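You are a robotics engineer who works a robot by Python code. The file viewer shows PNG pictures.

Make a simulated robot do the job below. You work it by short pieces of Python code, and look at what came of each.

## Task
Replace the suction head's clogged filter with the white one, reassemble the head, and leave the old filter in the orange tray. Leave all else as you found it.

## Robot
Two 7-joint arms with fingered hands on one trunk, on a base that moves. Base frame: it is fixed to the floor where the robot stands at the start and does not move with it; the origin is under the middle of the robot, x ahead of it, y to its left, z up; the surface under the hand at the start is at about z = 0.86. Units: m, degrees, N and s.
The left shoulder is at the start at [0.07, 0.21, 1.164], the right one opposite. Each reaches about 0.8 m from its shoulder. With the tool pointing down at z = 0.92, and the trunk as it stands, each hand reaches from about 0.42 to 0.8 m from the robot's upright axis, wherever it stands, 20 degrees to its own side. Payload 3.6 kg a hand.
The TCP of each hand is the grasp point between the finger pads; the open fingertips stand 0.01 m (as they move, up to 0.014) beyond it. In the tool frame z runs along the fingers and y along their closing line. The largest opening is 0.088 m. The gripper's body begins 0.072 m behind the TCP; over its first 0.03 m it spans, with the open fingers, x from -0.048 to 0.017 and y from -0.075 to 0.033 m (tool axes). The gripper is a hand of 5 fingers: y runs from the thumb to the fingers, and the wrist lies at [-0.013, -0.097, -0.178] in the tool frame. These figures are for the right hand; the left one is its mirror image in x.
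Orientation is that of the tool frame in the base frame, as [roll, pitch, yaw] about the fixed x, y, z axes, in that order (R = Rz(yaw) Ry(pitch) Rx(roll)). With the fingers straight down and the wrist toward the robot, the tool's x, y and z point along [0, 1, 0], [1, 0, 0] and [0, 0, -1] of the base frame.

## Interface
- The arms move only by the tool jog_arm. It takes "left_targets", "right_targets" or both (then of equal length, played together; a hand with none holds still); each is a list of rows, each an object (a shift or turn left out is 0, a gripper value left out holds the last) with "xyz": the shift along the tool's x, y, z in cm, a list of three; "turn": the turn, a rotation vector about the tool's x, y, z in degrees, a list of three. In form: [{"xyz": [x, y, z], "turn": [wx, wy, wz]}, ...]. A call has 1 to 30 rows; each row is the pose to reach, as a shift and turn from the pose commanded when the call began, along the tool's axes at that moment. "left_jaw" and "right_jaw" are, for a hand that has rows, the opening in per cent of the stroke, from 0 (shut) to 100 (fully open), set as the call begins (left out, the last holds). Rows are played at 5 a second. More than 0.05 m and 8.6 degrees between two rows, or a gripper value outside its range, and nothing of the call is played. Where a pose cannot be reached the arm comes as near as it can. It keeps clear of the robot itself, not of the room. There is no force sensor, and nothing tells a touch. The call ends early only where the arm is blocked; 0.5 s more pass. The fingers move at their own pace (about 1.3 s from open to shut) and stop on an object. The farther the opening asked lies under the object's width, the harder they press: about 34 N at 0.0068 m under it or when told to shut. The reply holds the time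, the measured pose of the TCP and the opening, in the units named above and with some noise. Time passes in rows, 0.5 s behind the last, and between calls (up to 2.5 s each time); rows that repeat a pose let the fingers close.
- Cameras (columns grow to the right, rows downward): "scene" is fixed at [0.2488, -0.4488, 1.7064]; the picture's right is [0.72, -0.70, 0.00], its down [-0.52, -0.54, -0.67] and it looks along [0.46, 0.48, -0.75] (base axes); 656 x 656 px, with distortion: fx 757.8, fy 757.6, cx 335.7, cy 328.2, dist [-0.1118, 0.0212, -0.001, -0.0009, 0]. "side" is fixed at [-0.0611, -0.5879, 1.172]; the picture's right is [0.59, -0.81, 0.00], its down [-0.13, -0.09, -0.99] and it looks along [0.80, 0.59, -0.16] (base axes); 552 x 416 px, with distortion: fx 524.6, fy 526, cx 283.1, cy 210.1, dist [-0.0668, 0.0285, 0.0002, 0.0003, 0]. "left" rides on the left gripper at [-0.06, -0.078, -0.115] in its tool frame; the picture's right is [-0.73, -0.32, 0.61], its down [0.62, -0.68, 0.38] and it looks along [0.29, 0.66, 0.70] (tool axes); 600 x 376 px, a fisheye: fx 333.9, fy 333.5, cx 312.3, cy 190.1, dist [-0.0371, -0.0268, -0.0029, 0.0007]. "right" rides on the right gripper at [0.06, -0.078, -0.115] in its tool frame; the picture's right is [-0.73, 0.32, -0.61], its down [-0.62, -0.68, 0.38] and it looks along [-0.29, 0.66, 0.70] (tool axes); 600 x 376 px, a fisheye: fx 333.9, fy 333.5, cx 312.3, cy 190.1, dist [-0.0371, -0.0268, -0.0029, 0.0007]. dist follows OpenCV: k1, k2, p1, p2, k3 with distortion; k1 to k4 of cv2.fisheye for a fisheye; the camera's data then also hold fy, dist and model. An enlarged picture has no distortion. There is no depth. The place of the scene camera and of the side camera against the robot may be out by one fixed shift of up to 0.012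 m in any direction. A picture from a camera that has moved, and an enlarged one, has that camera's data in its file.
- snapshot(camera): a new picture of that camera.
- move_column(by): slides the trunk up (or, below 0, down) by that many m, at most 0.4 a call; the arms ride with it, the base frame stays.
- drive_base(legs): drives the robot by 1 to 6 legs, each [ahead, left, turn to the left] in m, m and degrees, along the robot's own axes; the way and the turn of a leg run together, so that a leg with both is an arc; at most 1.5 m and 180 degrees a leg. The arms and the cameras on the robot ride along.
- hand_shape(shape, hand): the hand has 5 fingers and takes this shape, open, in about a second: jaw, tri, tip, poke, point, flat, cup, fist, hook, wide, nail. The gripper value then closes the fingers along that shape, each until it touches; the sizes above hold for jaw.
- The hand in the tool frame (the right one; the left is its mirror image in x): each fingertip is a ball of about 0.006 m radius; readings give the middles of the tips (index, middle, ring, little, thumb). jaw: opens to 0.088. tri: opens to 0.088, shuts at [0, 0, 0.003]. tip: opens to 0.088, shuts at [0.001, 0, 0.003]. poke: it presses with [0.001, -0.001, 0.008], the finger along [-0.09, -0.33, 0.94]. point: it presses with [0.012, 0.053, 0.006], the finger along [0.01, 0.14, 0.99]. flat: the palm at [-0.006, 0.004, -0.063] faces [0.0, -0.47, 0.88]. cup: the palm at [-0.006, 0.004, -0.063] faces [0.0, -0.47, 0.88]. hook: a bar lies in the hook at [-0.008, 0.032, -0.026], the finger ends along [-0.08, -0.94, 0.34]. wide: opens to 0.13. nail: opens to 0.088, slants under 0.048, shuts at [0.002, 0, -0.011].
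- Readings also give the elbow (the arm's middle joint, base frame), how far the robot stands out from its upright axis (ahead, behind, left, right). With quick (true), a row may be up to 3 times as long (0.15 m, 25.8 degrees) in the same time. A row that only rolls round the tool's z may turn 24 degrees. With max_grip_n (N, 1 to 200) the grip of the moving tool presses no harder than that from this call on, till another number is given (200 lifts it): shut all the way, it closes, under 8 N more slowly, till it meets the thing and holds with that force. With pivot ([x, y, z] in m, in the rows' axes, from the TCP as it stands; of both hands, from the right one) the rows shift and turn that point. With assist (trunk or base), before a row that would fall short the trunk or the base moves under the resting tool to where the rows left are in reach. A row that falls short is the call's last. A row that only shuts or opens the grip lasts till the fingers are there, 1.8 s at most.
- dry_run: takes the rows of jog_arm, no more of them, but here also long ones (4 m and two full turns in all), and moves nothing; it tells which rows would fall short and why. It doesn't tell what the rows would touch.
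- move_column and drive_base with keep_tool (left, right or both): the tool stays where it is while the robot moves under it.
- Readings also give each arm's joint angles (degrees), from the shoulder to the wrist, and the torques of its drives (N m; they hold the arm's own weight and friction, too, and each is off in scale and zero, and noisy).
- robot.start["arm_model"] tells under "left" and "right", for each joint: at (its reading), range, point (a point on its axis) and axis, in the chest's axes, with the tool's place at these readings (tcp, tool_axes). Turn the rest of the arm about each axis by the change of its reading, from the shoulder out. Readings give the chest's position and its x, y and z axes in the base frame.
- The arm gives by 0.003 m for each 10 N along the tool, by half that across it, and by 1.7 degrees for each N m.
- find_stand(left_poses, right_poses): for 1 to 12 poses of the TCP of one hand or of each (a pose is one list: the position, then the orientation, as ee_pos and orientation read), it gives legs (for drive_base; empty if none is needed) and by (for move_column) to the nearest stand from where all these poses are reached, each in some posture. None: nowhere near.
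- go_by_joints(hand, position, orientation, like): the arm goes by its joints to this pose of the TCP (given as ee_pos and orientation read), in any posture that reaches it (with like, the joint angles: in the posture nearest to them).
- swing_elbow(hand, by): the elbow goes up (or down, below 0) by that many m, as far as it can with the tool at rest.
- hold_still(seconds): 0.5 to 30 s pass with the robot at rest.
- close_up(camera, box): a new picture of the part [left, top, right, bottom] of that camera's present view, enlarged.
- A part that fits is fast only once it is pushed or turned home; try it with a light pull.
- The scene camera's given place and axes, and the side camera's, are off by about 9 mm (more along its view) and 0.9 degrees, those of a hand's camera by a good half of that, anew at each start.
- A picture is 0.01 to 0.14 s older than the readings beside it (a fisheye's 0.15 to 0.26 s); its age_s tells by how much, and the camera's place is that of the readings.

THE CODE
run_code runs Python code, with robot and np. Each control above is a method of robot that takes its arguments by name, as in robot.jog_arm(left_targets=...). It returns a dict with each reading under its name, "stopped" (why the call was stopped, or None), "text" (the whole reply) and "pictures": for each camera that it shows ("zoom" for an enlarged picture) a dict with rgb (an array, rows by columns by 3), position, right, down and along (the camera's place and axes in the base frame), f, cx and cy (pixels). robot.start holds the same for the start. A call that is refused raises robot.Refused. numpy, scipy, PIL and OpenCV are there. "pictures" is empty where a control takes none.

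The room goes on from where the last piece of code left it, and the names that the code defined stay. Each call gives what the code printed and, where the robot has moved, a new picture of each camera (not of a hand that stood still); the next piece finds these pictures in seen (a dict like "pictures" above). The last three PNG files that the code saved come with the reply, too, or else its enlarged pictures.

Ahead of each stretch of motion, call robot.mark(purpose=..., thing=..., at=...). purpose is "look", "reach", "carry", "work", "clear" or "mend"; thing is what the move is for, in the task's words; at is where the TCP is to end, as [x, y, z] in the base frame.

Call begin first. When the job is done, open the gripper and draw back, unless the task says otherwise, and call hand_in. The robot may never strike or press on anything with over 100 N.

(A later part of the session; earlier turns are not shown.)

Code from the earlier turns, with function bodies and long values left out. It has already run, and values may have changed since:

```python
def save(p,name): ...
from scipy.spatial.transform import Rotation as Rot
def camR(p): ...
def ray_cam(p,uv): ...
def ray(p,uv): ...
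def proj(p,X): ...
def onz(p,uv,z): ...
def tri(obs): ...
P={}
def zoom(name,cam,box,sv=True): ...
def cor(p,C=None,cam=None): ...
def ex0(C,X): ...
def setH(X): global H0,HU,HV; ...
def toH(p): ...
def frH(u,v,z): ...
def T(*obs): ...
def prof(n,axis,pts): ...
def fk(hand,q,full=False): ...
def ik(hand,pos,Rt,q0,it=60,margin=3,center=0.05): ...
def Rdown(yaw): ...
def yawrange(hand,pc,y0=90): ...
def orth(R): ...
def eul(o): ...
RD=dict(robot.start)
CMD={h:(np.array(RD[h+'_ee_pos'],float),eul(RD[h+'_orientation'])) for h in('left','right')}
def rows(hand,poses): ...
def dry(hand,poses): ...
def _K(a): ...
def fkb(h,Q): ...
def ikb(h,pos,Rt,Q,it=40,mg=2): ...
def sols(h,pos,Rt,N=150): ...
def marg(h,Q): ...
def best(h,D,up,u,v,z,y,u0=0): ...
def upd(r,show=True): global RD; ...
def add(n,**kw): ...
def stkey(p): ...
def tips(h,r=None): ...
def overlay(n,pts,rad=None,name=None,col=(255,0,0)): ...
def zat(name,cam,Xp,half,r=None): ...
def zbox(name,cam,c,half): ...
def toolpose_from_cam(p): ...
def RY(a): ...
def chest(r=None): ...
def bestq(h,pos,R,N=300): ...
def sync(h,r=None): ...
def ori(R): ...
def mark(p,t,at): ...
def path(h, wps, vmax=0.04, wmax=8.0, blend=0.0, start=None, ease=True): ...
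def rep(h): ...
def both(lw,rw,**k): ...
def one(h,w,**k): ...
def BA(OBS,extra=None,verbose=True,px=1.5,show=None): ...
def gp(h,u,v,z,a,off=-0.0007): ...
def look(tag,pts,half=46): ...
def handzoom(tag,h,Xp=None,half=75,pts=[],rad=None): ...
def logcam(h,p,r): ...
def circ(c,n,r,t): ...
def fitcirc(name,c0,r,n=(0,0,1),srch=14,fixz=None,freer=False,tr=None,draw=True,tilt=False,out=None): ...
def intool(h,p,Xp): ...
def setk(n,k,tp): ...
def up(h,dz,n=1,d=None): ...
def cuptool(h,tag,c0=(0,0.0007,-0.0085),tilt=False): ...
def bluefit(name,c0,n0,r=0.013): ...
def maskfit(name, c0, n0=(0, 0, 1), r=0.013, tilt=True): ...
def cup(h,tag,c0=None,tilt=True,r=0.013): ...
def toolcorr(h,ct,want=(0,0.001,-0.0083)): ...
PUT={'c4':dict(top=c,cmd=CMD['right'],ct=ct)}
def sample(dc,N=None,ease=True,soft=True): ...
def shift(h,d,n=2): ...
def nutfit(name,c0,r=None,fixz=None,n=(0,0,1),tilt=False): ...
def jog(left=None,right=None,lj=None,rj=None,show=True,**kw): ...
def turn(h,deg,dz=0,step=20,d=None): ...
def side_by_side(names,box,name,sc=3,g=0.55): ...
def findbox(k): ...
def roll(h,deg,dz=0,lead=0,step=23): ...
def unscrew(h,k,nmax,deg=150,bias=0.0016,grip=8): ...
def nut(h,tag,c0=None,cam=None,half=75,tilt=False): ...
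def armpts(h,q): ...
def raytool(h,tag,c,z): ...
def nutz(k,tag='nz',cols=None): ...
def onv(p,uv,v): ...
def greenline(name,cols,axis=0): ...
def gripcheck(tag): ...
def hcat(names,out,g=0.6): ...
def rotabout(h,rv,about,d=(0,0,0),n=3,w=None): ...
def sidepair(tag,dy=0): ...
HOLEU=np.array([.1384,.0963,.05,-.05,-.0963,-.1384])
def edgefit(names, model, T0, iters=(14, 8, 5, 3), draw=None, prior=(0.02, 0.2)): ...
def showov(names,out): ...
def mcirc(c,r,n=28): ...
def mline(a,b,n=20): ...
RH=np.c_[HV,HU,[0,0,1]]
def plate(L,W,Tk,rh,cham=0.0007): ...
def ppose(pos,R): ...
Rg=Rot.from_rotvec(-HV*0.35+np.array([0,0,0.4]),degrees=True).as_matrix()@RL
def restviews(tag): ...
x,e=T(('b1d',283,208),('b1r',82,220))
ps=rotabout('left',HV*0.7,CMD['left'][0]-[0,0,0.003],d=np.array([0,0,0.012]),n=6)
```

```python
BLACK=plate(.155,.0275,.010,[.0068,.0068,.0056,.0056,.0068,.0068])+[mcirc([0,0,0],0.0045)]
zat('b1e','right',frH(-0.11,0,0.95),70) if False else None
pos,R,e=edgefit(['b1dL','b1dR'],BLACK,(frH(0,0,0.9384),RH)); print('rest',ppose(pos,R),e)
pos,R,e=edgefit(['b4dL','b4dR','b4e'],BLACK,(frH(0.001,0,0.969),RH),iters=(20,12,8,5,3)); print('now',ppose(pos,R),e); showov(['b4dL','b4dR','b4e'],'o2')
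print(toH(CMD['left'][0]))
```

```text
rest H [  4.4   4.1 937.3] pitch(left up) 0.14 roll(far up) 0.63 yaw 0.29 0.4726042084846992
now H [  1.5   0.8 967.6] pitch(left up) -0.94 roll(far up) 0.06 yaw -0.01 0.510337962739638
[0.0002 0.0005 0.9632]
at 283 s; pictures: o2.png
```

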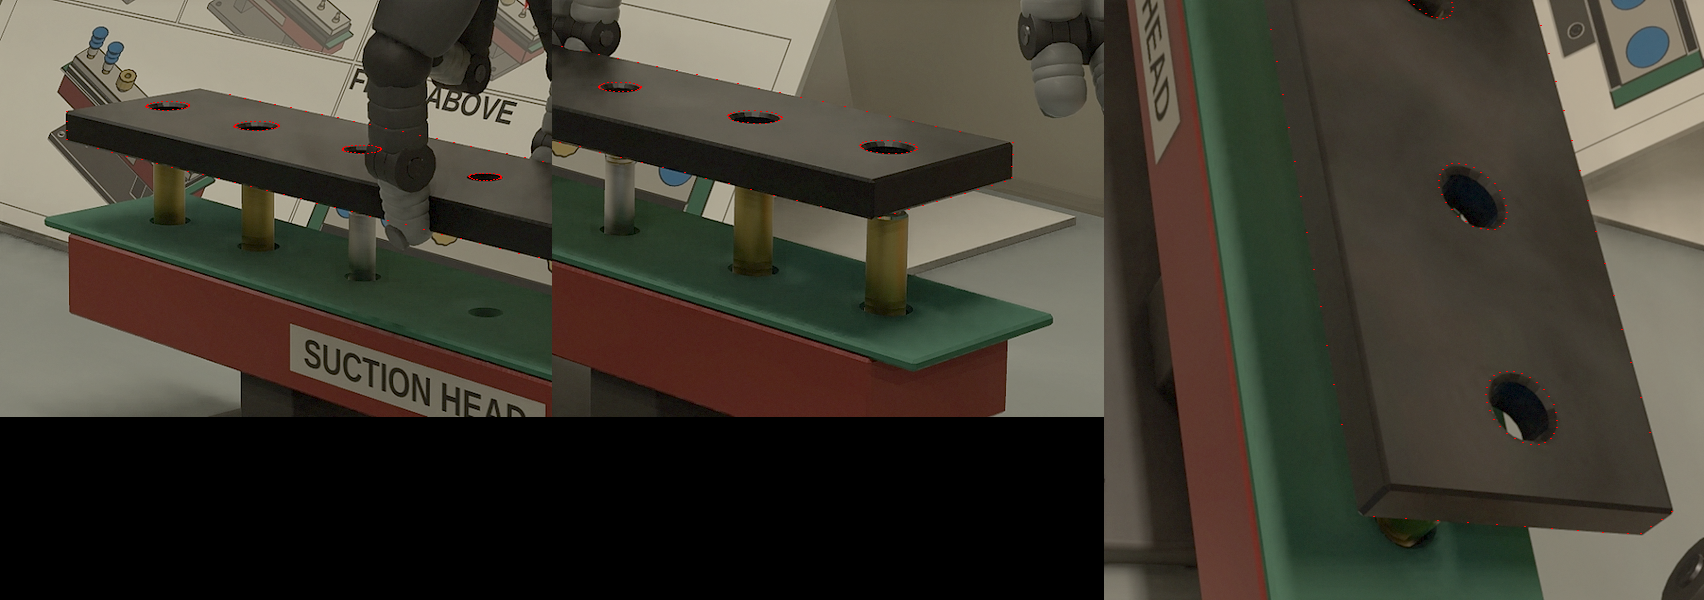

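```python
pL,RL=CMD['left']; Rb=Rot.from_rotvec(HV*0.9,degrees=True).as_matrix()@RL
tg=frH(0.3165,-0.1802,0.897)
pull=[(pL+[0,0,z],RL) for z in(0.003,0.008,0.014)]
L=pull+sample(path('left',[(pL+[0,0,0.032],Rb),(frH(0.3165,-0.1802,0.975),Rb),(tg,Rb)],vmax=0.025,blend=[0.014,0.06],start=pull[-1]))
print(len(L))
mark('carry','black plate',tg-[0,0,0.008])
jog(left=L); print(RD['left_fingertips'])
restviews('b5')
pos,R,e=edgefit(['b5s','b5d'],BLACK,(CMD['left'][0]+[0,0,0.0035]+HU*0.003,RH),iters=(14,10,8,5,3)); print('now',ppose(pos,R),e); showov(['b5s','b5d'],'o1')
```

```text
23
left H [ 317.1 -180.6  895.2] err [ 0.6 -0.4 -1.8] rot [-0.1 -0.1  0.1] w 0.0378 q [73.7, 83.6, -121.7, 126.4, 7.4, -43.3, 87.3] tq [4.52, 2.77, 4.66, 1.35, -0.61, -0.04, 0.14]
[[-0.0069, 0.0281, 0.0031], [0.0083, 0.0273, 0.0032], [0.0218, -0.0046, -0.0552], [0.0305, -0.0041, -0.0594], [0.0, -0.0277, 0.0028]]
now H [ 319.  -179.5  900.3] pitch(left up) 0.09 roll(far up) -0.17 yaw 0.10 0.5247544033486125
at 288 s; pictures: scene, left, side, o1.png
```

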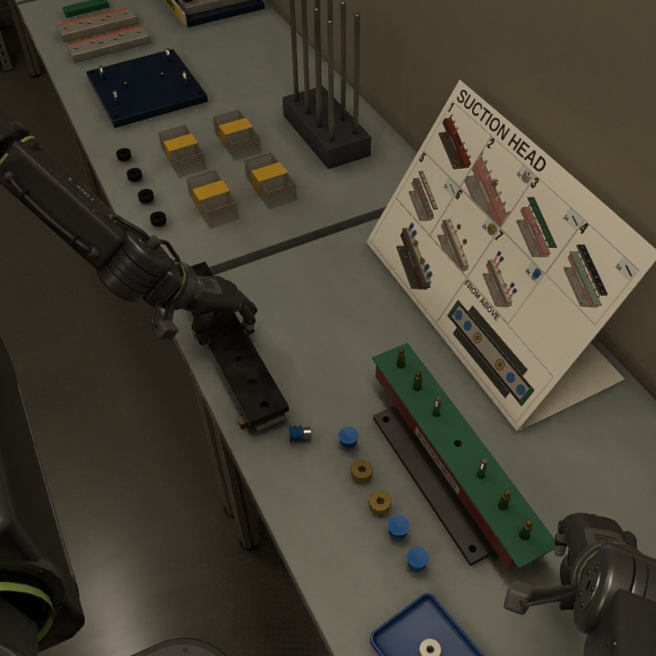

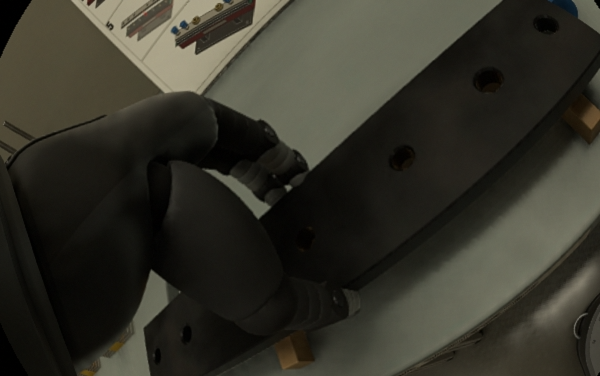

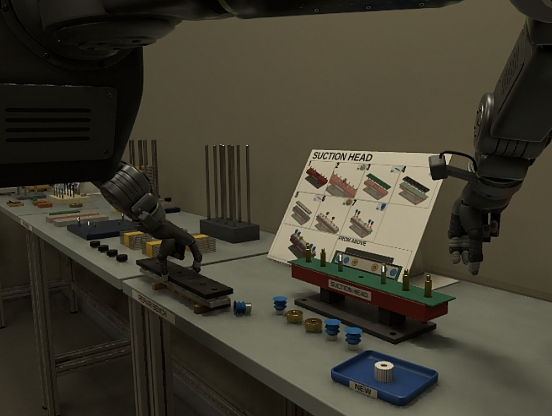

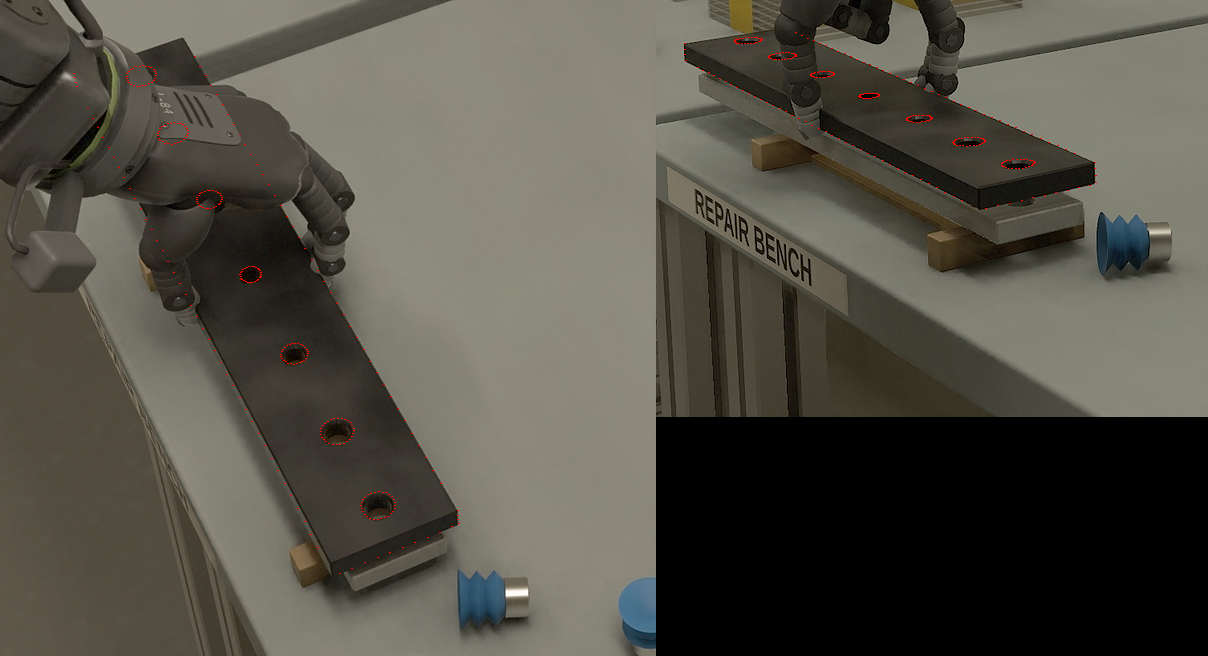

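```python
import inspect
print(toH(CMD['left'][0]),toH(CMD['right'][0]))
print(list(RD.keys()))
```

```text
[ 0.3165 -0.1802  0.897 ] [-0.215 -0.02   1.   ]
['stopped', 'text', 'time', 'left_ee_pos', 'left_orientation', 'left_width', 'left_shape', 'left_fingertips', 'left_joint angles', 'left_joint torques', 'left_elbow', 'right_ee_pos', 'right_orientation', 'right_width', 'right_shape', 'right_fingertips', 'right_joint angles', 'right_joint torques', 'right_elbow', "left joints allow a turn about the tool's z of", 'trunk travel left (down, up)', 'robot x, y, heading', 'stands out', 'chest position', 'chest axes', 'pictures']
at 288 s; pictures: none, as the robot has not moved
```

```python
mark('carry','black plate',CMD['left'][0]+[0,0,-0.0075])
jog(left=shift('left',[0,0,-0.0075],4))
restviews('b7')
pos,R,e=edgefit(['b7s','b7d'],BLACK,(frH(.3185,-.1795,.8934),RH)); print(ppose(pos,R),e); showov(['b7s','b7d'],'ov')
```

```text
left H [ 316.6 -181.3  889.7] err [ 0.1 -1.1  0.2] rot [-0.1  0.  -0. ] w 0.0378 q [72.6, 82.6, -121.8, 125.3, 5.7, -43.1, 89.1] tq [4.4, 2.27, 4.52, 1.14, -0.57, -0.01, 0.15]
H [ 318.5 -179.5  893.4] pitch(left up) -0.03 roll(far up) -0.11 yaw 0.09 0.5429483466741087
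at 289 s; pictures: scene, left, side, ov.png
```

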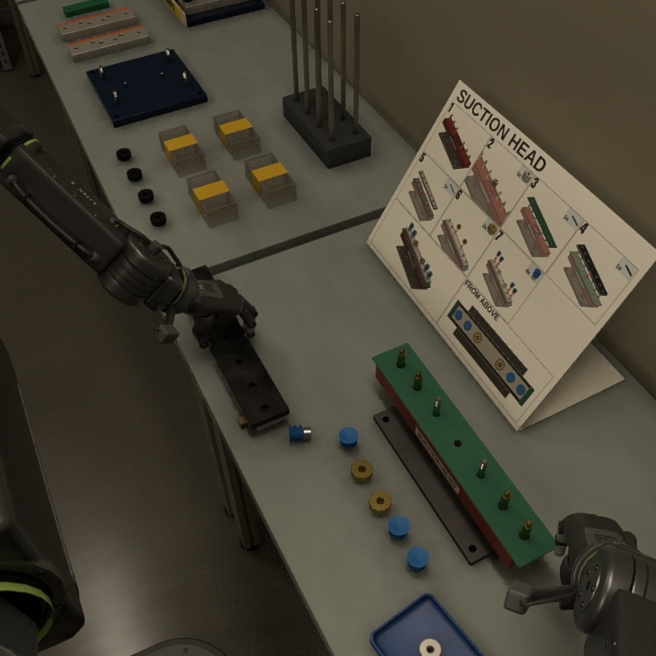

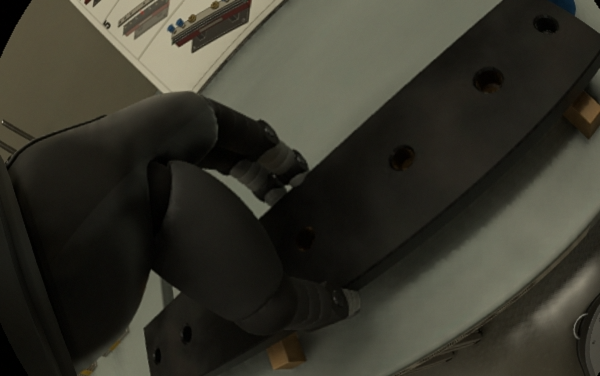

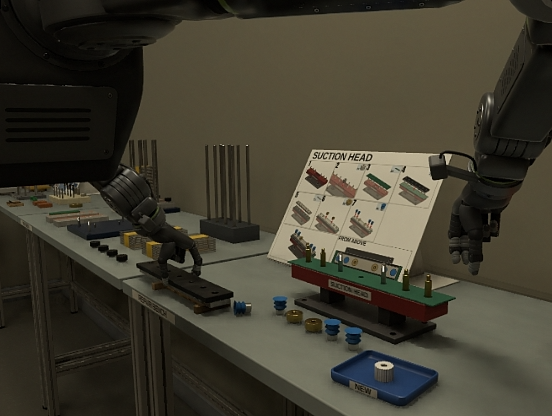

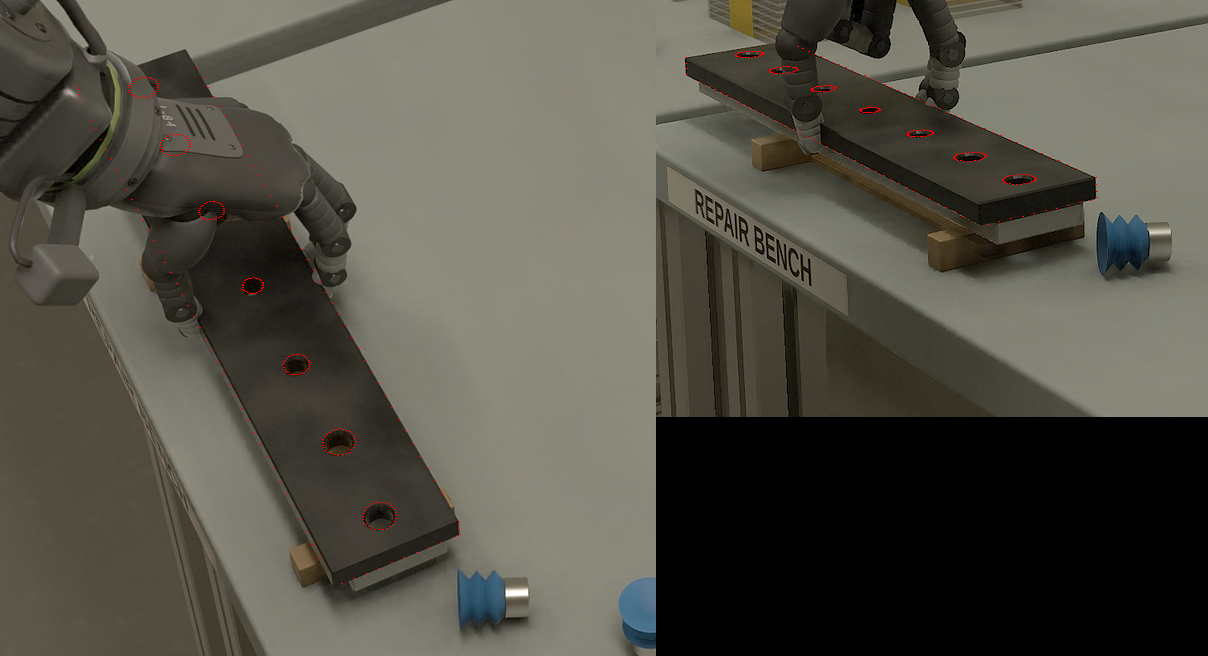

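```python
PUT['black']=dict(cmd=CMD['left'],top=pos,R=R,w=RD['left_width'],tips=tips('left'))
print([(toH(x)*1000).round(1) for x in tips('left')])
print(RD['left_fingertips'])
zat('b7t','side',tips('left')[[0,4]].mean(0),45); overlay('b7t',tips('left')[[0,1,4]],0.006)
sidepair('g0')
zat('g0s','scene',frH(0,0,.928),130); save(P['g0s'],'g0s.png')
```

```text
[array([ 309.8, -153.2,  886.4]), array([ 325. , -154. ,  886.7]), array([ 336.9, -185.9,  945.5]), array([ 345.5, -185.4,  949.9]), array([ 316.7, -209. ,  886.9])]
[[-0.0069, 0.0281, 0.0031], [0.0083, 0.0273, 0.0032], [0.0218, -0.0046, -0.0552], [0.0305, -0.0041, -0.0594], [0.0, -0.0277, 0.0028]]
at 289 s; pictures: b7t.png, cmp.png, g0s.png
```

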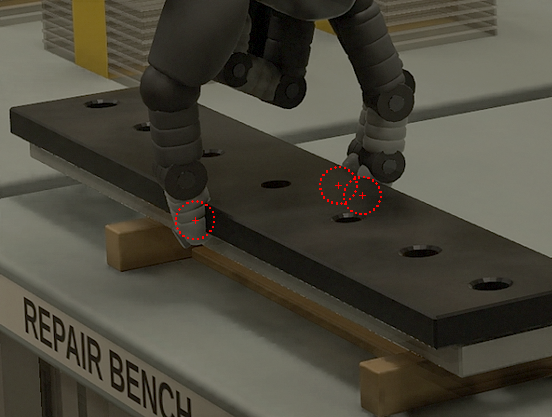

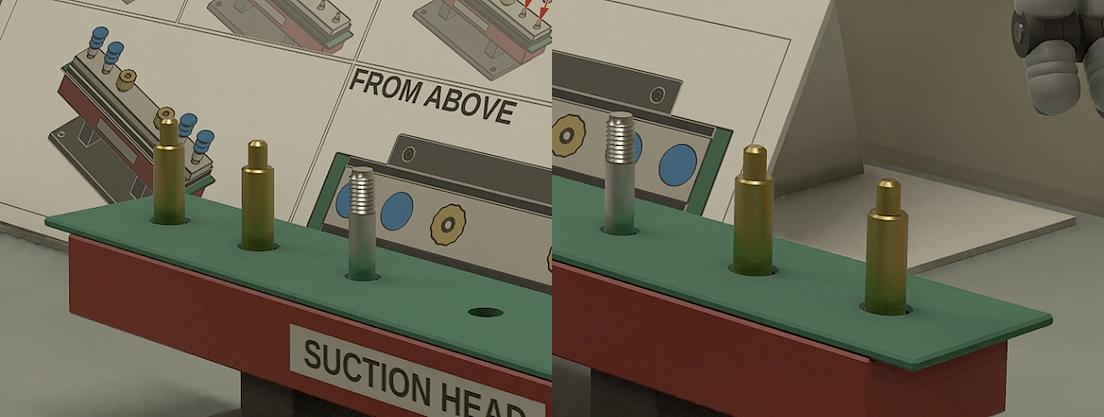

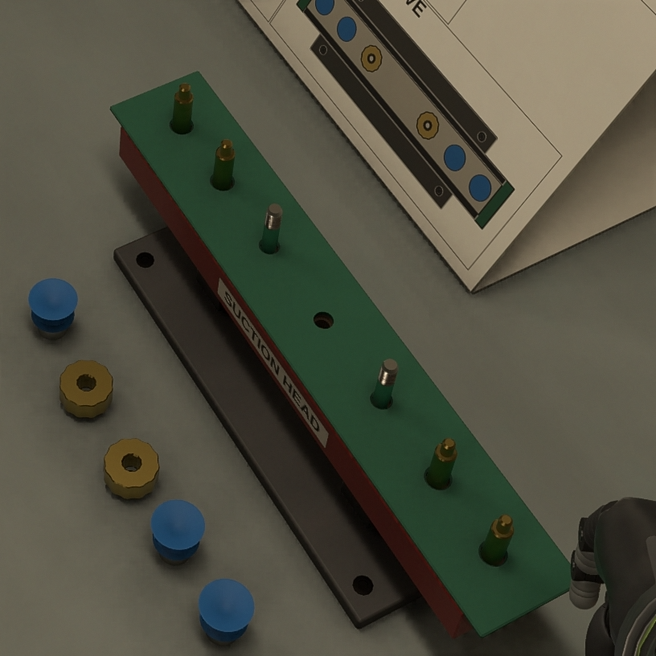

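```python
p0,R0=CMD['left']
mark('clear','black plate',p0+[0,0,0.03])
jog(left=[(p0,R0)]*3+up('left',0.012,1),lj=74,show=False)
g=gp('left',-0.0005,0.0,0.927,0)
mark('reach','gasket',g[0])
w=[(frH(.30,-.17,0.965),R0),gp('left',0.12,-0.06,1.0,0),gp('left',-0.0005,0,0.995,0),gp('left',-0.0005,0,0.945,0)]
rows_=one('left',w,vmax=0.04,blend=[0.03,0.05,0.025])
print(len(rows_))
jog(left=rows_)
gripcheck('g1'); sidepair('g1')
```

```text
14
left H [ -0.1  -1.3 944.3] err [ 0.4 -0.6 -0.7] rot [0.1 0.2 0.3] w 0.0661 q [80.2, 20.0, -106.9, 93.1, 39.4, -66.8, 91.9] tq [12.69, 0.0, 5.72, -0.43, -0.56, 0.06, 0.05]
[array([ -8.4,  36.5, 942.1]), array([  6.5,  37.1, 940.8]), array([ -0.5, -40.4, 941.3])]
at 296 s; pictures: scene, left, side, g1r.png, g1l.png, cmp.png
```

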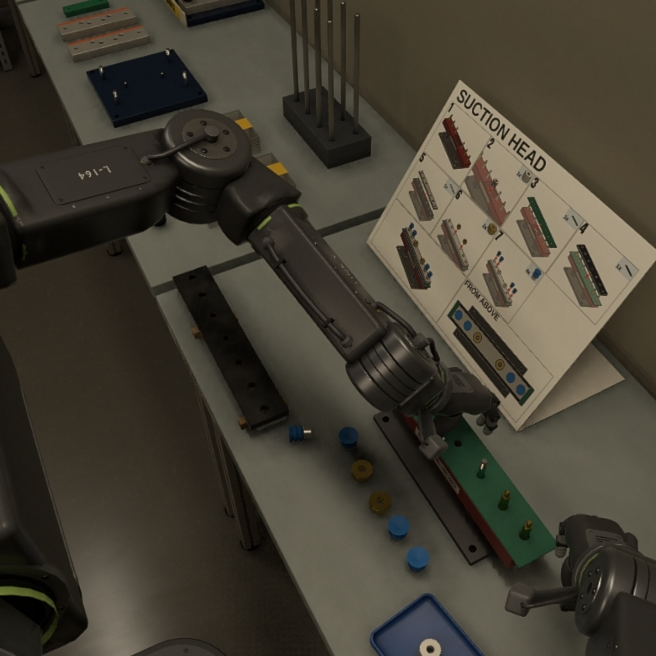

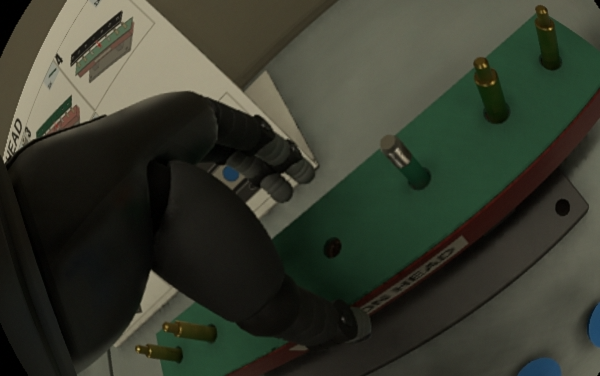

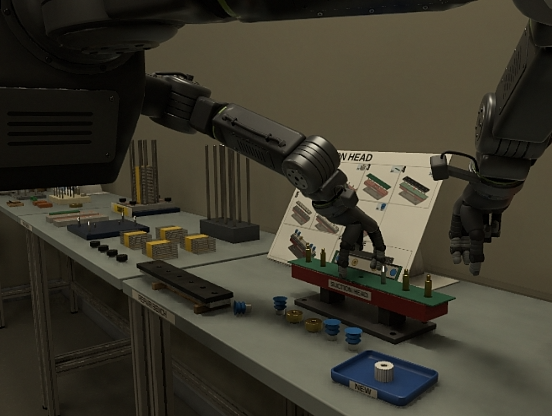

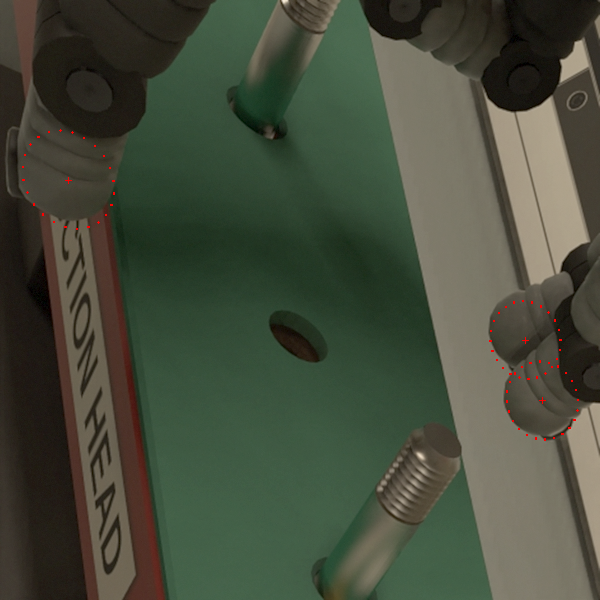

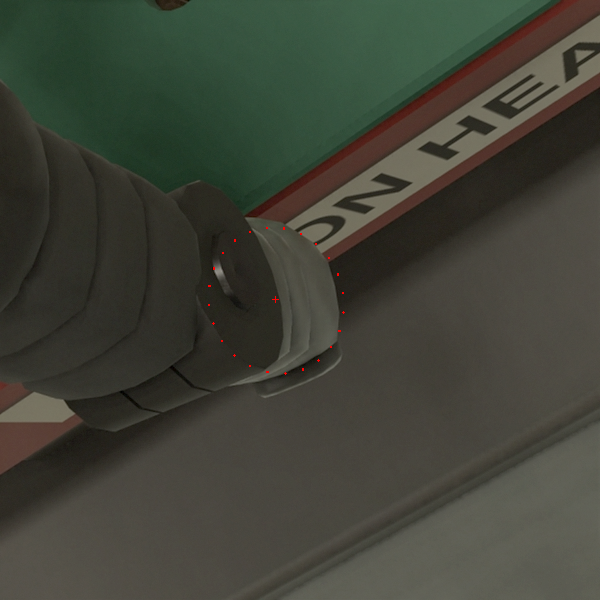

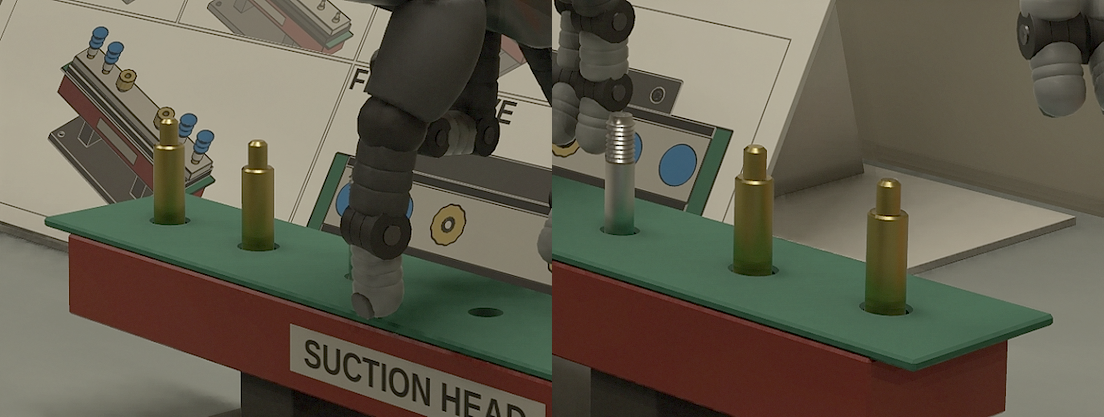

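```python
jog(left=shift('left',frH(0,0.0008,0)-frH(0,0,0)+np.array([0,0,-0.0172]),4))
jog(left=[CMD['left']]*3,lj=50,max_grip_n=10)
gripcheck('g2'); sidepair('g2')
```

```text
left H [ -0.5   0.1 927.5] err [ 0.   0.  -0.3] rot [0.1 0.2 0.2] w 0.0661 q [78.2, 19.2, -107.3, 91.0, 37.7, -65.6, 92.3] tq [12.7, -0.7, 5.5, -0.65, -0.6, 0.07, 0.13]
left H [ -0.3   0.3 927.2] err [ 0.2  0.2 -0.6] rot [0.2 0.2 0.3] w 0.0451 q [78.2, 19.2, -107.3, 91.0, 37.6, -65.6, 92.4] tq [12.98, -0.66, 5.64, -0.09, -0.44, 0.13, 0.06]
[array([ -7.8,  30.7, 923.7]), array([  6.7,  28.7, 923.9]), array([ -0.9, -28.2, 924.8])]
at 299 s; pictures: scene, left, side, g2r.png, g2l.png, cmp.png
```

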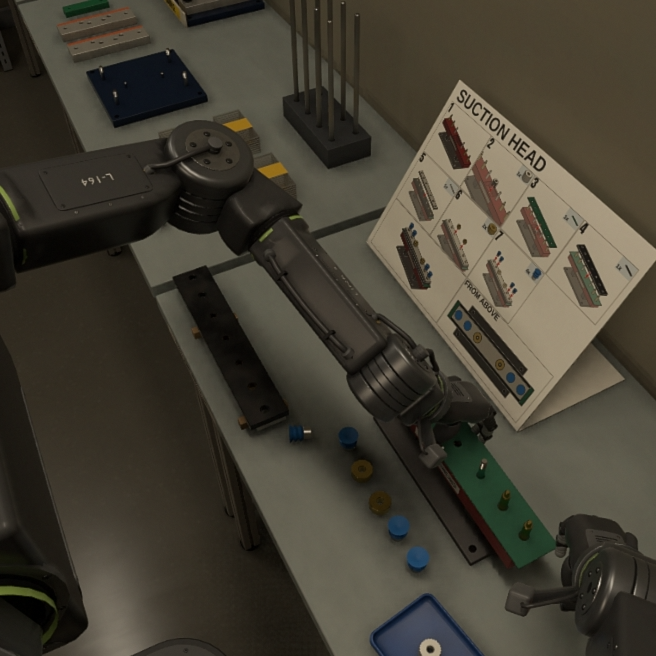

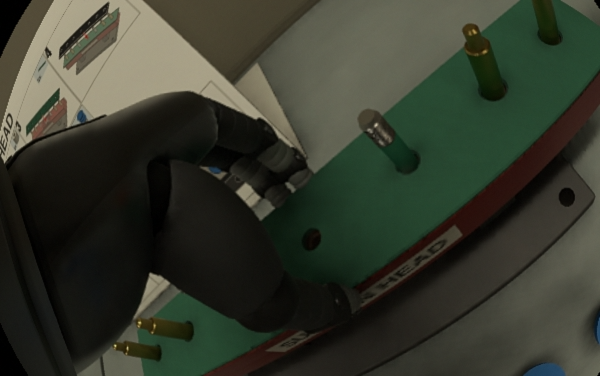

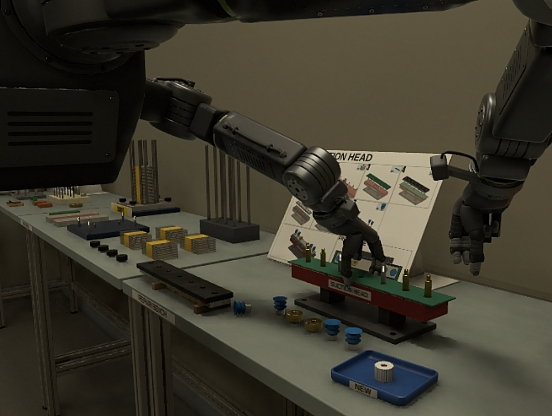

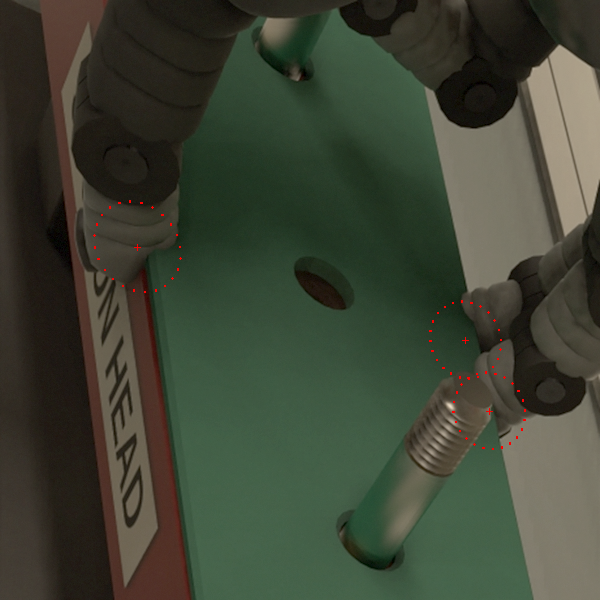

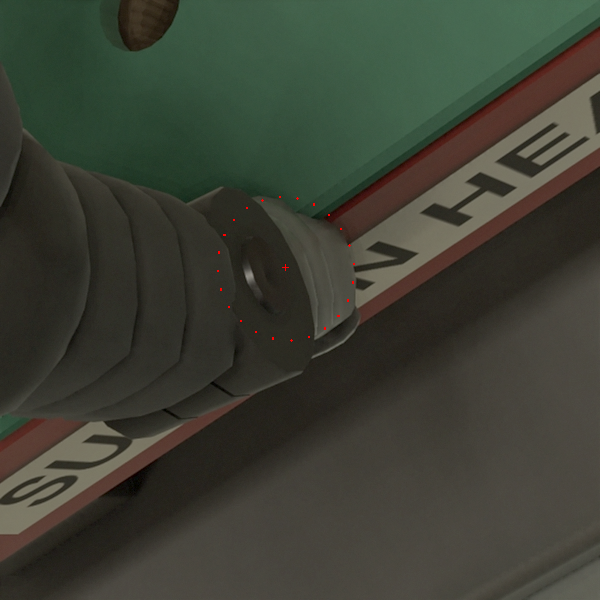

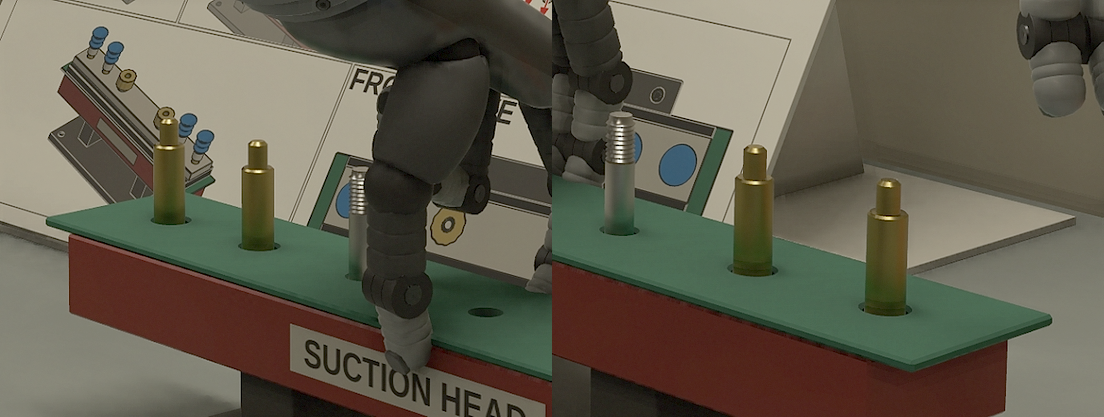

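```python
mark('carry','gasket',CMD['left'][0]+[0,0,0.05])
jog(left=shift('left',[0,0,0.010],6))
gripcheck('g3'); sidepair('g3')
```

```text
left H [  0.2  -0.5 938.5] err [ 0.7 -0.6  0.7] rot [0.1 0.2 0.3] w 0.0448 q [79.1, 19.7, -106.6, 92.0, 38.5, -66.4, 91.7] tq [13.46, -0.71, 6.26, -0.82, -0.7, 0.01, 0.09]
[array([ -7.5,  28.3, 935.2]), array([  7.4,  27.2, 935.9]), array([ -0.6, -28.2, 934.8])]
at 301 s; pictures: scene, left, side, g3r.png, g3l.png, cmp.png
```

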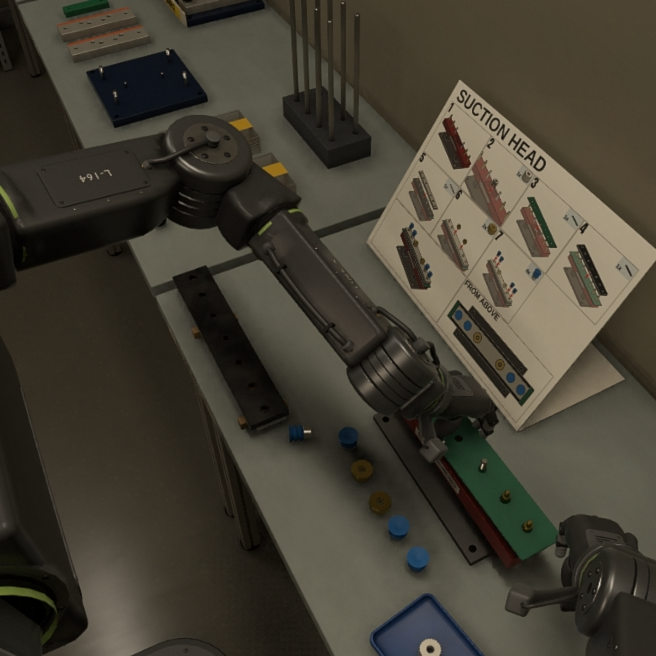

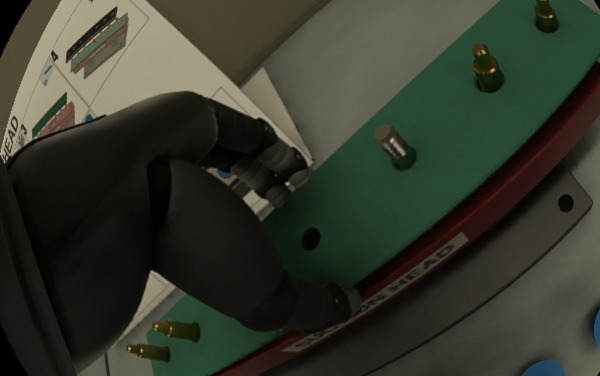

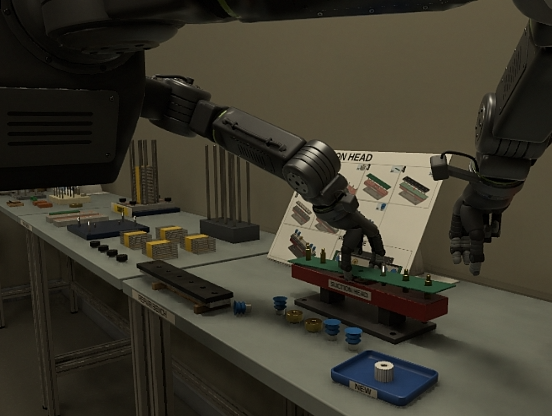

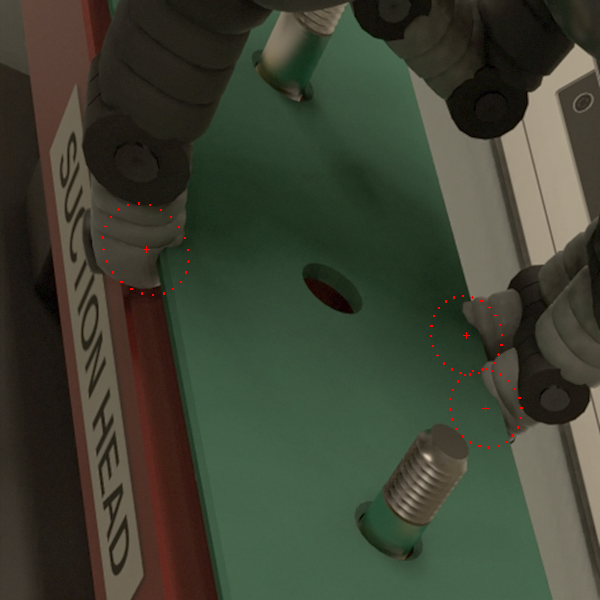

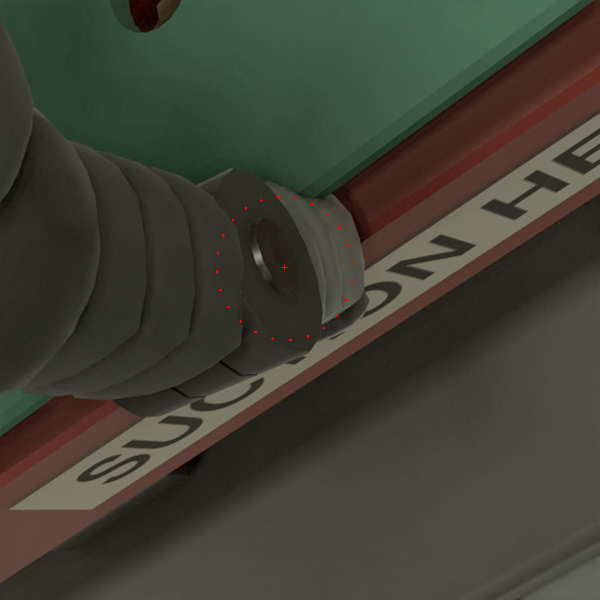

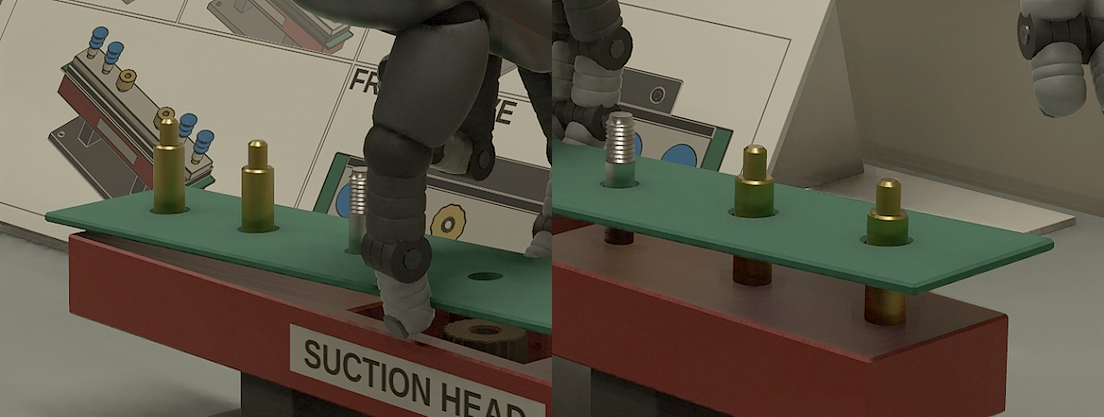

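```python
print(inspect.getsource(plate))
GASK=plate(0.335,0.055,0.002,0.006)
zat('g3e','right',frH(-.1,0,.94),90)
Rg=Rot.from_rotvec(HV*-3.3,degrees=True).as_matrix()@RH
pos,R,e=edgefit(['g3dL','g3dR','g3r','g3e'],GASK,(frH(.001,0.001,.939),Rg)); print(ppose(pos,R),e); showov(['g3dL','g3dR','g3e'],'ov')
pos0,R0,e=edgefit(['g2dL','g2dR','g2r'],GASK,(frH(.001,0.001,.9284),RH)); print(ppose(pos0,R0),e)
pos0,R0,e=edgefit(['g1dL','g1dR','g1r'],GASK,(frH(.001,0.001,.9284),RH)); print(ppose(pos0,R0),e)
```

```text
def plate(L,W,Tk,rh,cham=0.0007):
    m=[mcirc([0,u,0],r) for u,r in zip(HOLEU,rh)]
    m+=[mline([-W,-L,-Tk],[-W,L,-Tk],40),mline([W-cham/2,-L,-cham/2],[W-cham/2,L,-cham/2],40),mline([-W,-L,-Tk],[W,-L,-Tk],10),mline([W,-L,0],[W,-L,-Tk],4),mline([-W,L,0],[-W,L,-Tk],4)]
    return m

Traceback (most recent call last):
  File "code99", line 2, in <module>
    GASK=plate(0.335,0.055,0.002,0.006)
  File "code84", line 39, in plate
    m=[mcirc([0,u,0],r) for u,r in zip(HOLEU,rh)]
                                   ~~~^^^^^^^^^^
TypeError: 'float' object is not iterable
at 301 s; pictures: none, as the robot has not moved
```

```python
print(HOLEU)
GASK=plate(0.335/2,0.055/2,0.002,[0.006,0.006,0.005,0.005,0.005,0.006,0.006])
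zat('g3e','right',frH(-.1,0,.94),90)
Rg=Rot.from_rotvec(HV*-3.3,degrees=True).as_matrix()@RH
pos,R,e=edgefit(['g3dL','g3dR','g3r','g3e'],GASK,(frH(.001,0.001,.939),Rg)); print(ppose(pos,R),e); showov(['g3dL','g3dR','g3e'],'ov')
pos0,R0,e=edgefit(['g2dL','g2dR','g2r'],GASK,(frH(.001,0.001,.9284),RH)); print(ppose(pos0,R0),e)
pos0,R0,e=edgefit(['g1dL','g1dR','g1r'],GASK,(frH(.001,0.001,.9284),RH)); print(ppose(pos0,R0),e); showov(['g1dL','g1dR','g1r'],'ov2')
```

```text
[ 0.1384  0.0963  0.05   -0.05   -0.0963 -0.1384]
H [  1.    0.3 939. ] pitch(left up) -2.90 roll(far up) 2.02 yaw 0.08 0.5295792932972581
H [  0.5   0.1 928.8] pitch(left up) -0.05 roll(far up) 1.56 yaw -0.26 0.6037709816187313
H [  0.4   0.1 928.6] pitch(left up) 0.06 roll(far up) 1.48 yaw 0.07 0.49509450853197373
at 301 s; pictures: ov.png, ov2.png
```

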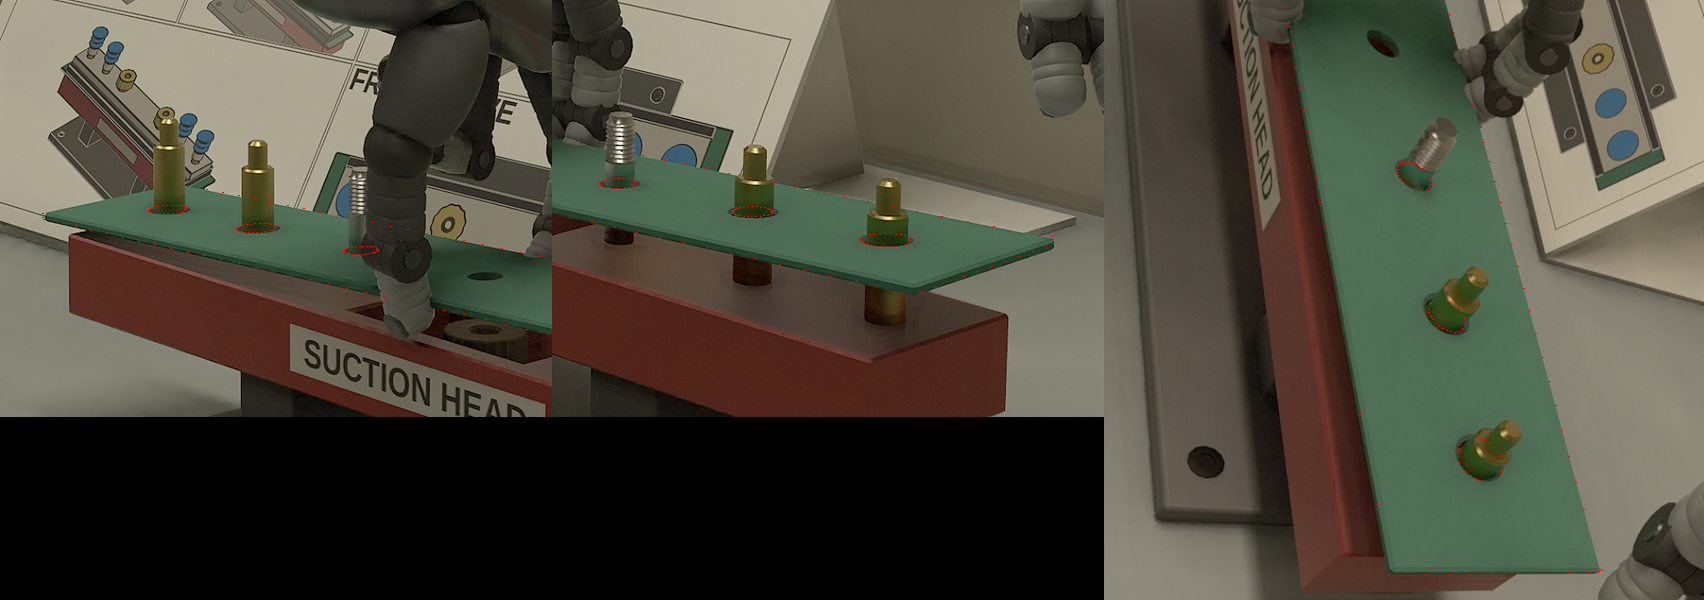

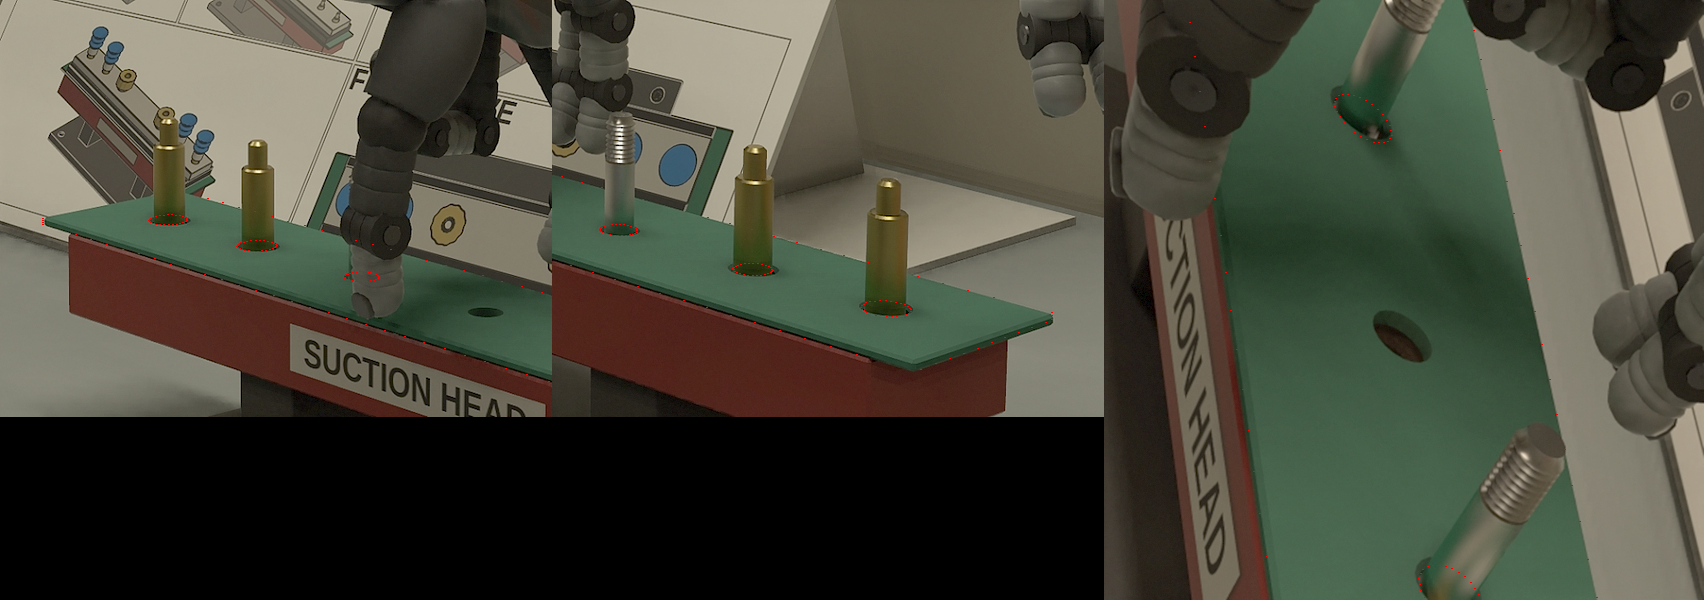

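```python
def gfit(tag,z,model=None,pitch=0,u=0.0005,v=0.0002,show=True):
    model=model or GASK
    sidepair(tag,dy=-int(max(0,(z-0.935))*500)); zat(tag+'e','right',frH(-.1,0,z),90)
    Rg=Rot.from_rotvec(HV*pitch,degrees=True).as_matrix()@RH
    nm=[tag+'dL',tag+'dR',tag+'e']
    pos,R,e=edgefit(nm,model,(frH(u,v,z),Rg),iters=(22,14,8,5,3)); print(tag,ppose(pos,R),round(e,2))
    if show: showov(nm,'ov')
    return pos,R
jog(left=rotabout('left',HV*2.9,frH(0,0,.938),d=(0,0,0.009),n=5))
pos,R=gfit('g4',0.948)
```

```text
left H [  0.9  -0.9 947.1] err [ 1.4 -1.   0.3] rot [ 0.1 -0.1 -0.2] w 0.0443 q [80.4, 18.6, -106.8, 92.2, 39.7, -69.4, 90.2] tq [13.94, -0.07, 5.87, -0.38, -0.67, -0.19, 0.08]
g4 H [  2.4   1.1 948.9] pitch(left up) -0.92 roll(far up) 5.63 yaw 0.14 0.96
at 302 s; pictures: scene, left, side, cmp.png, ov.png
```

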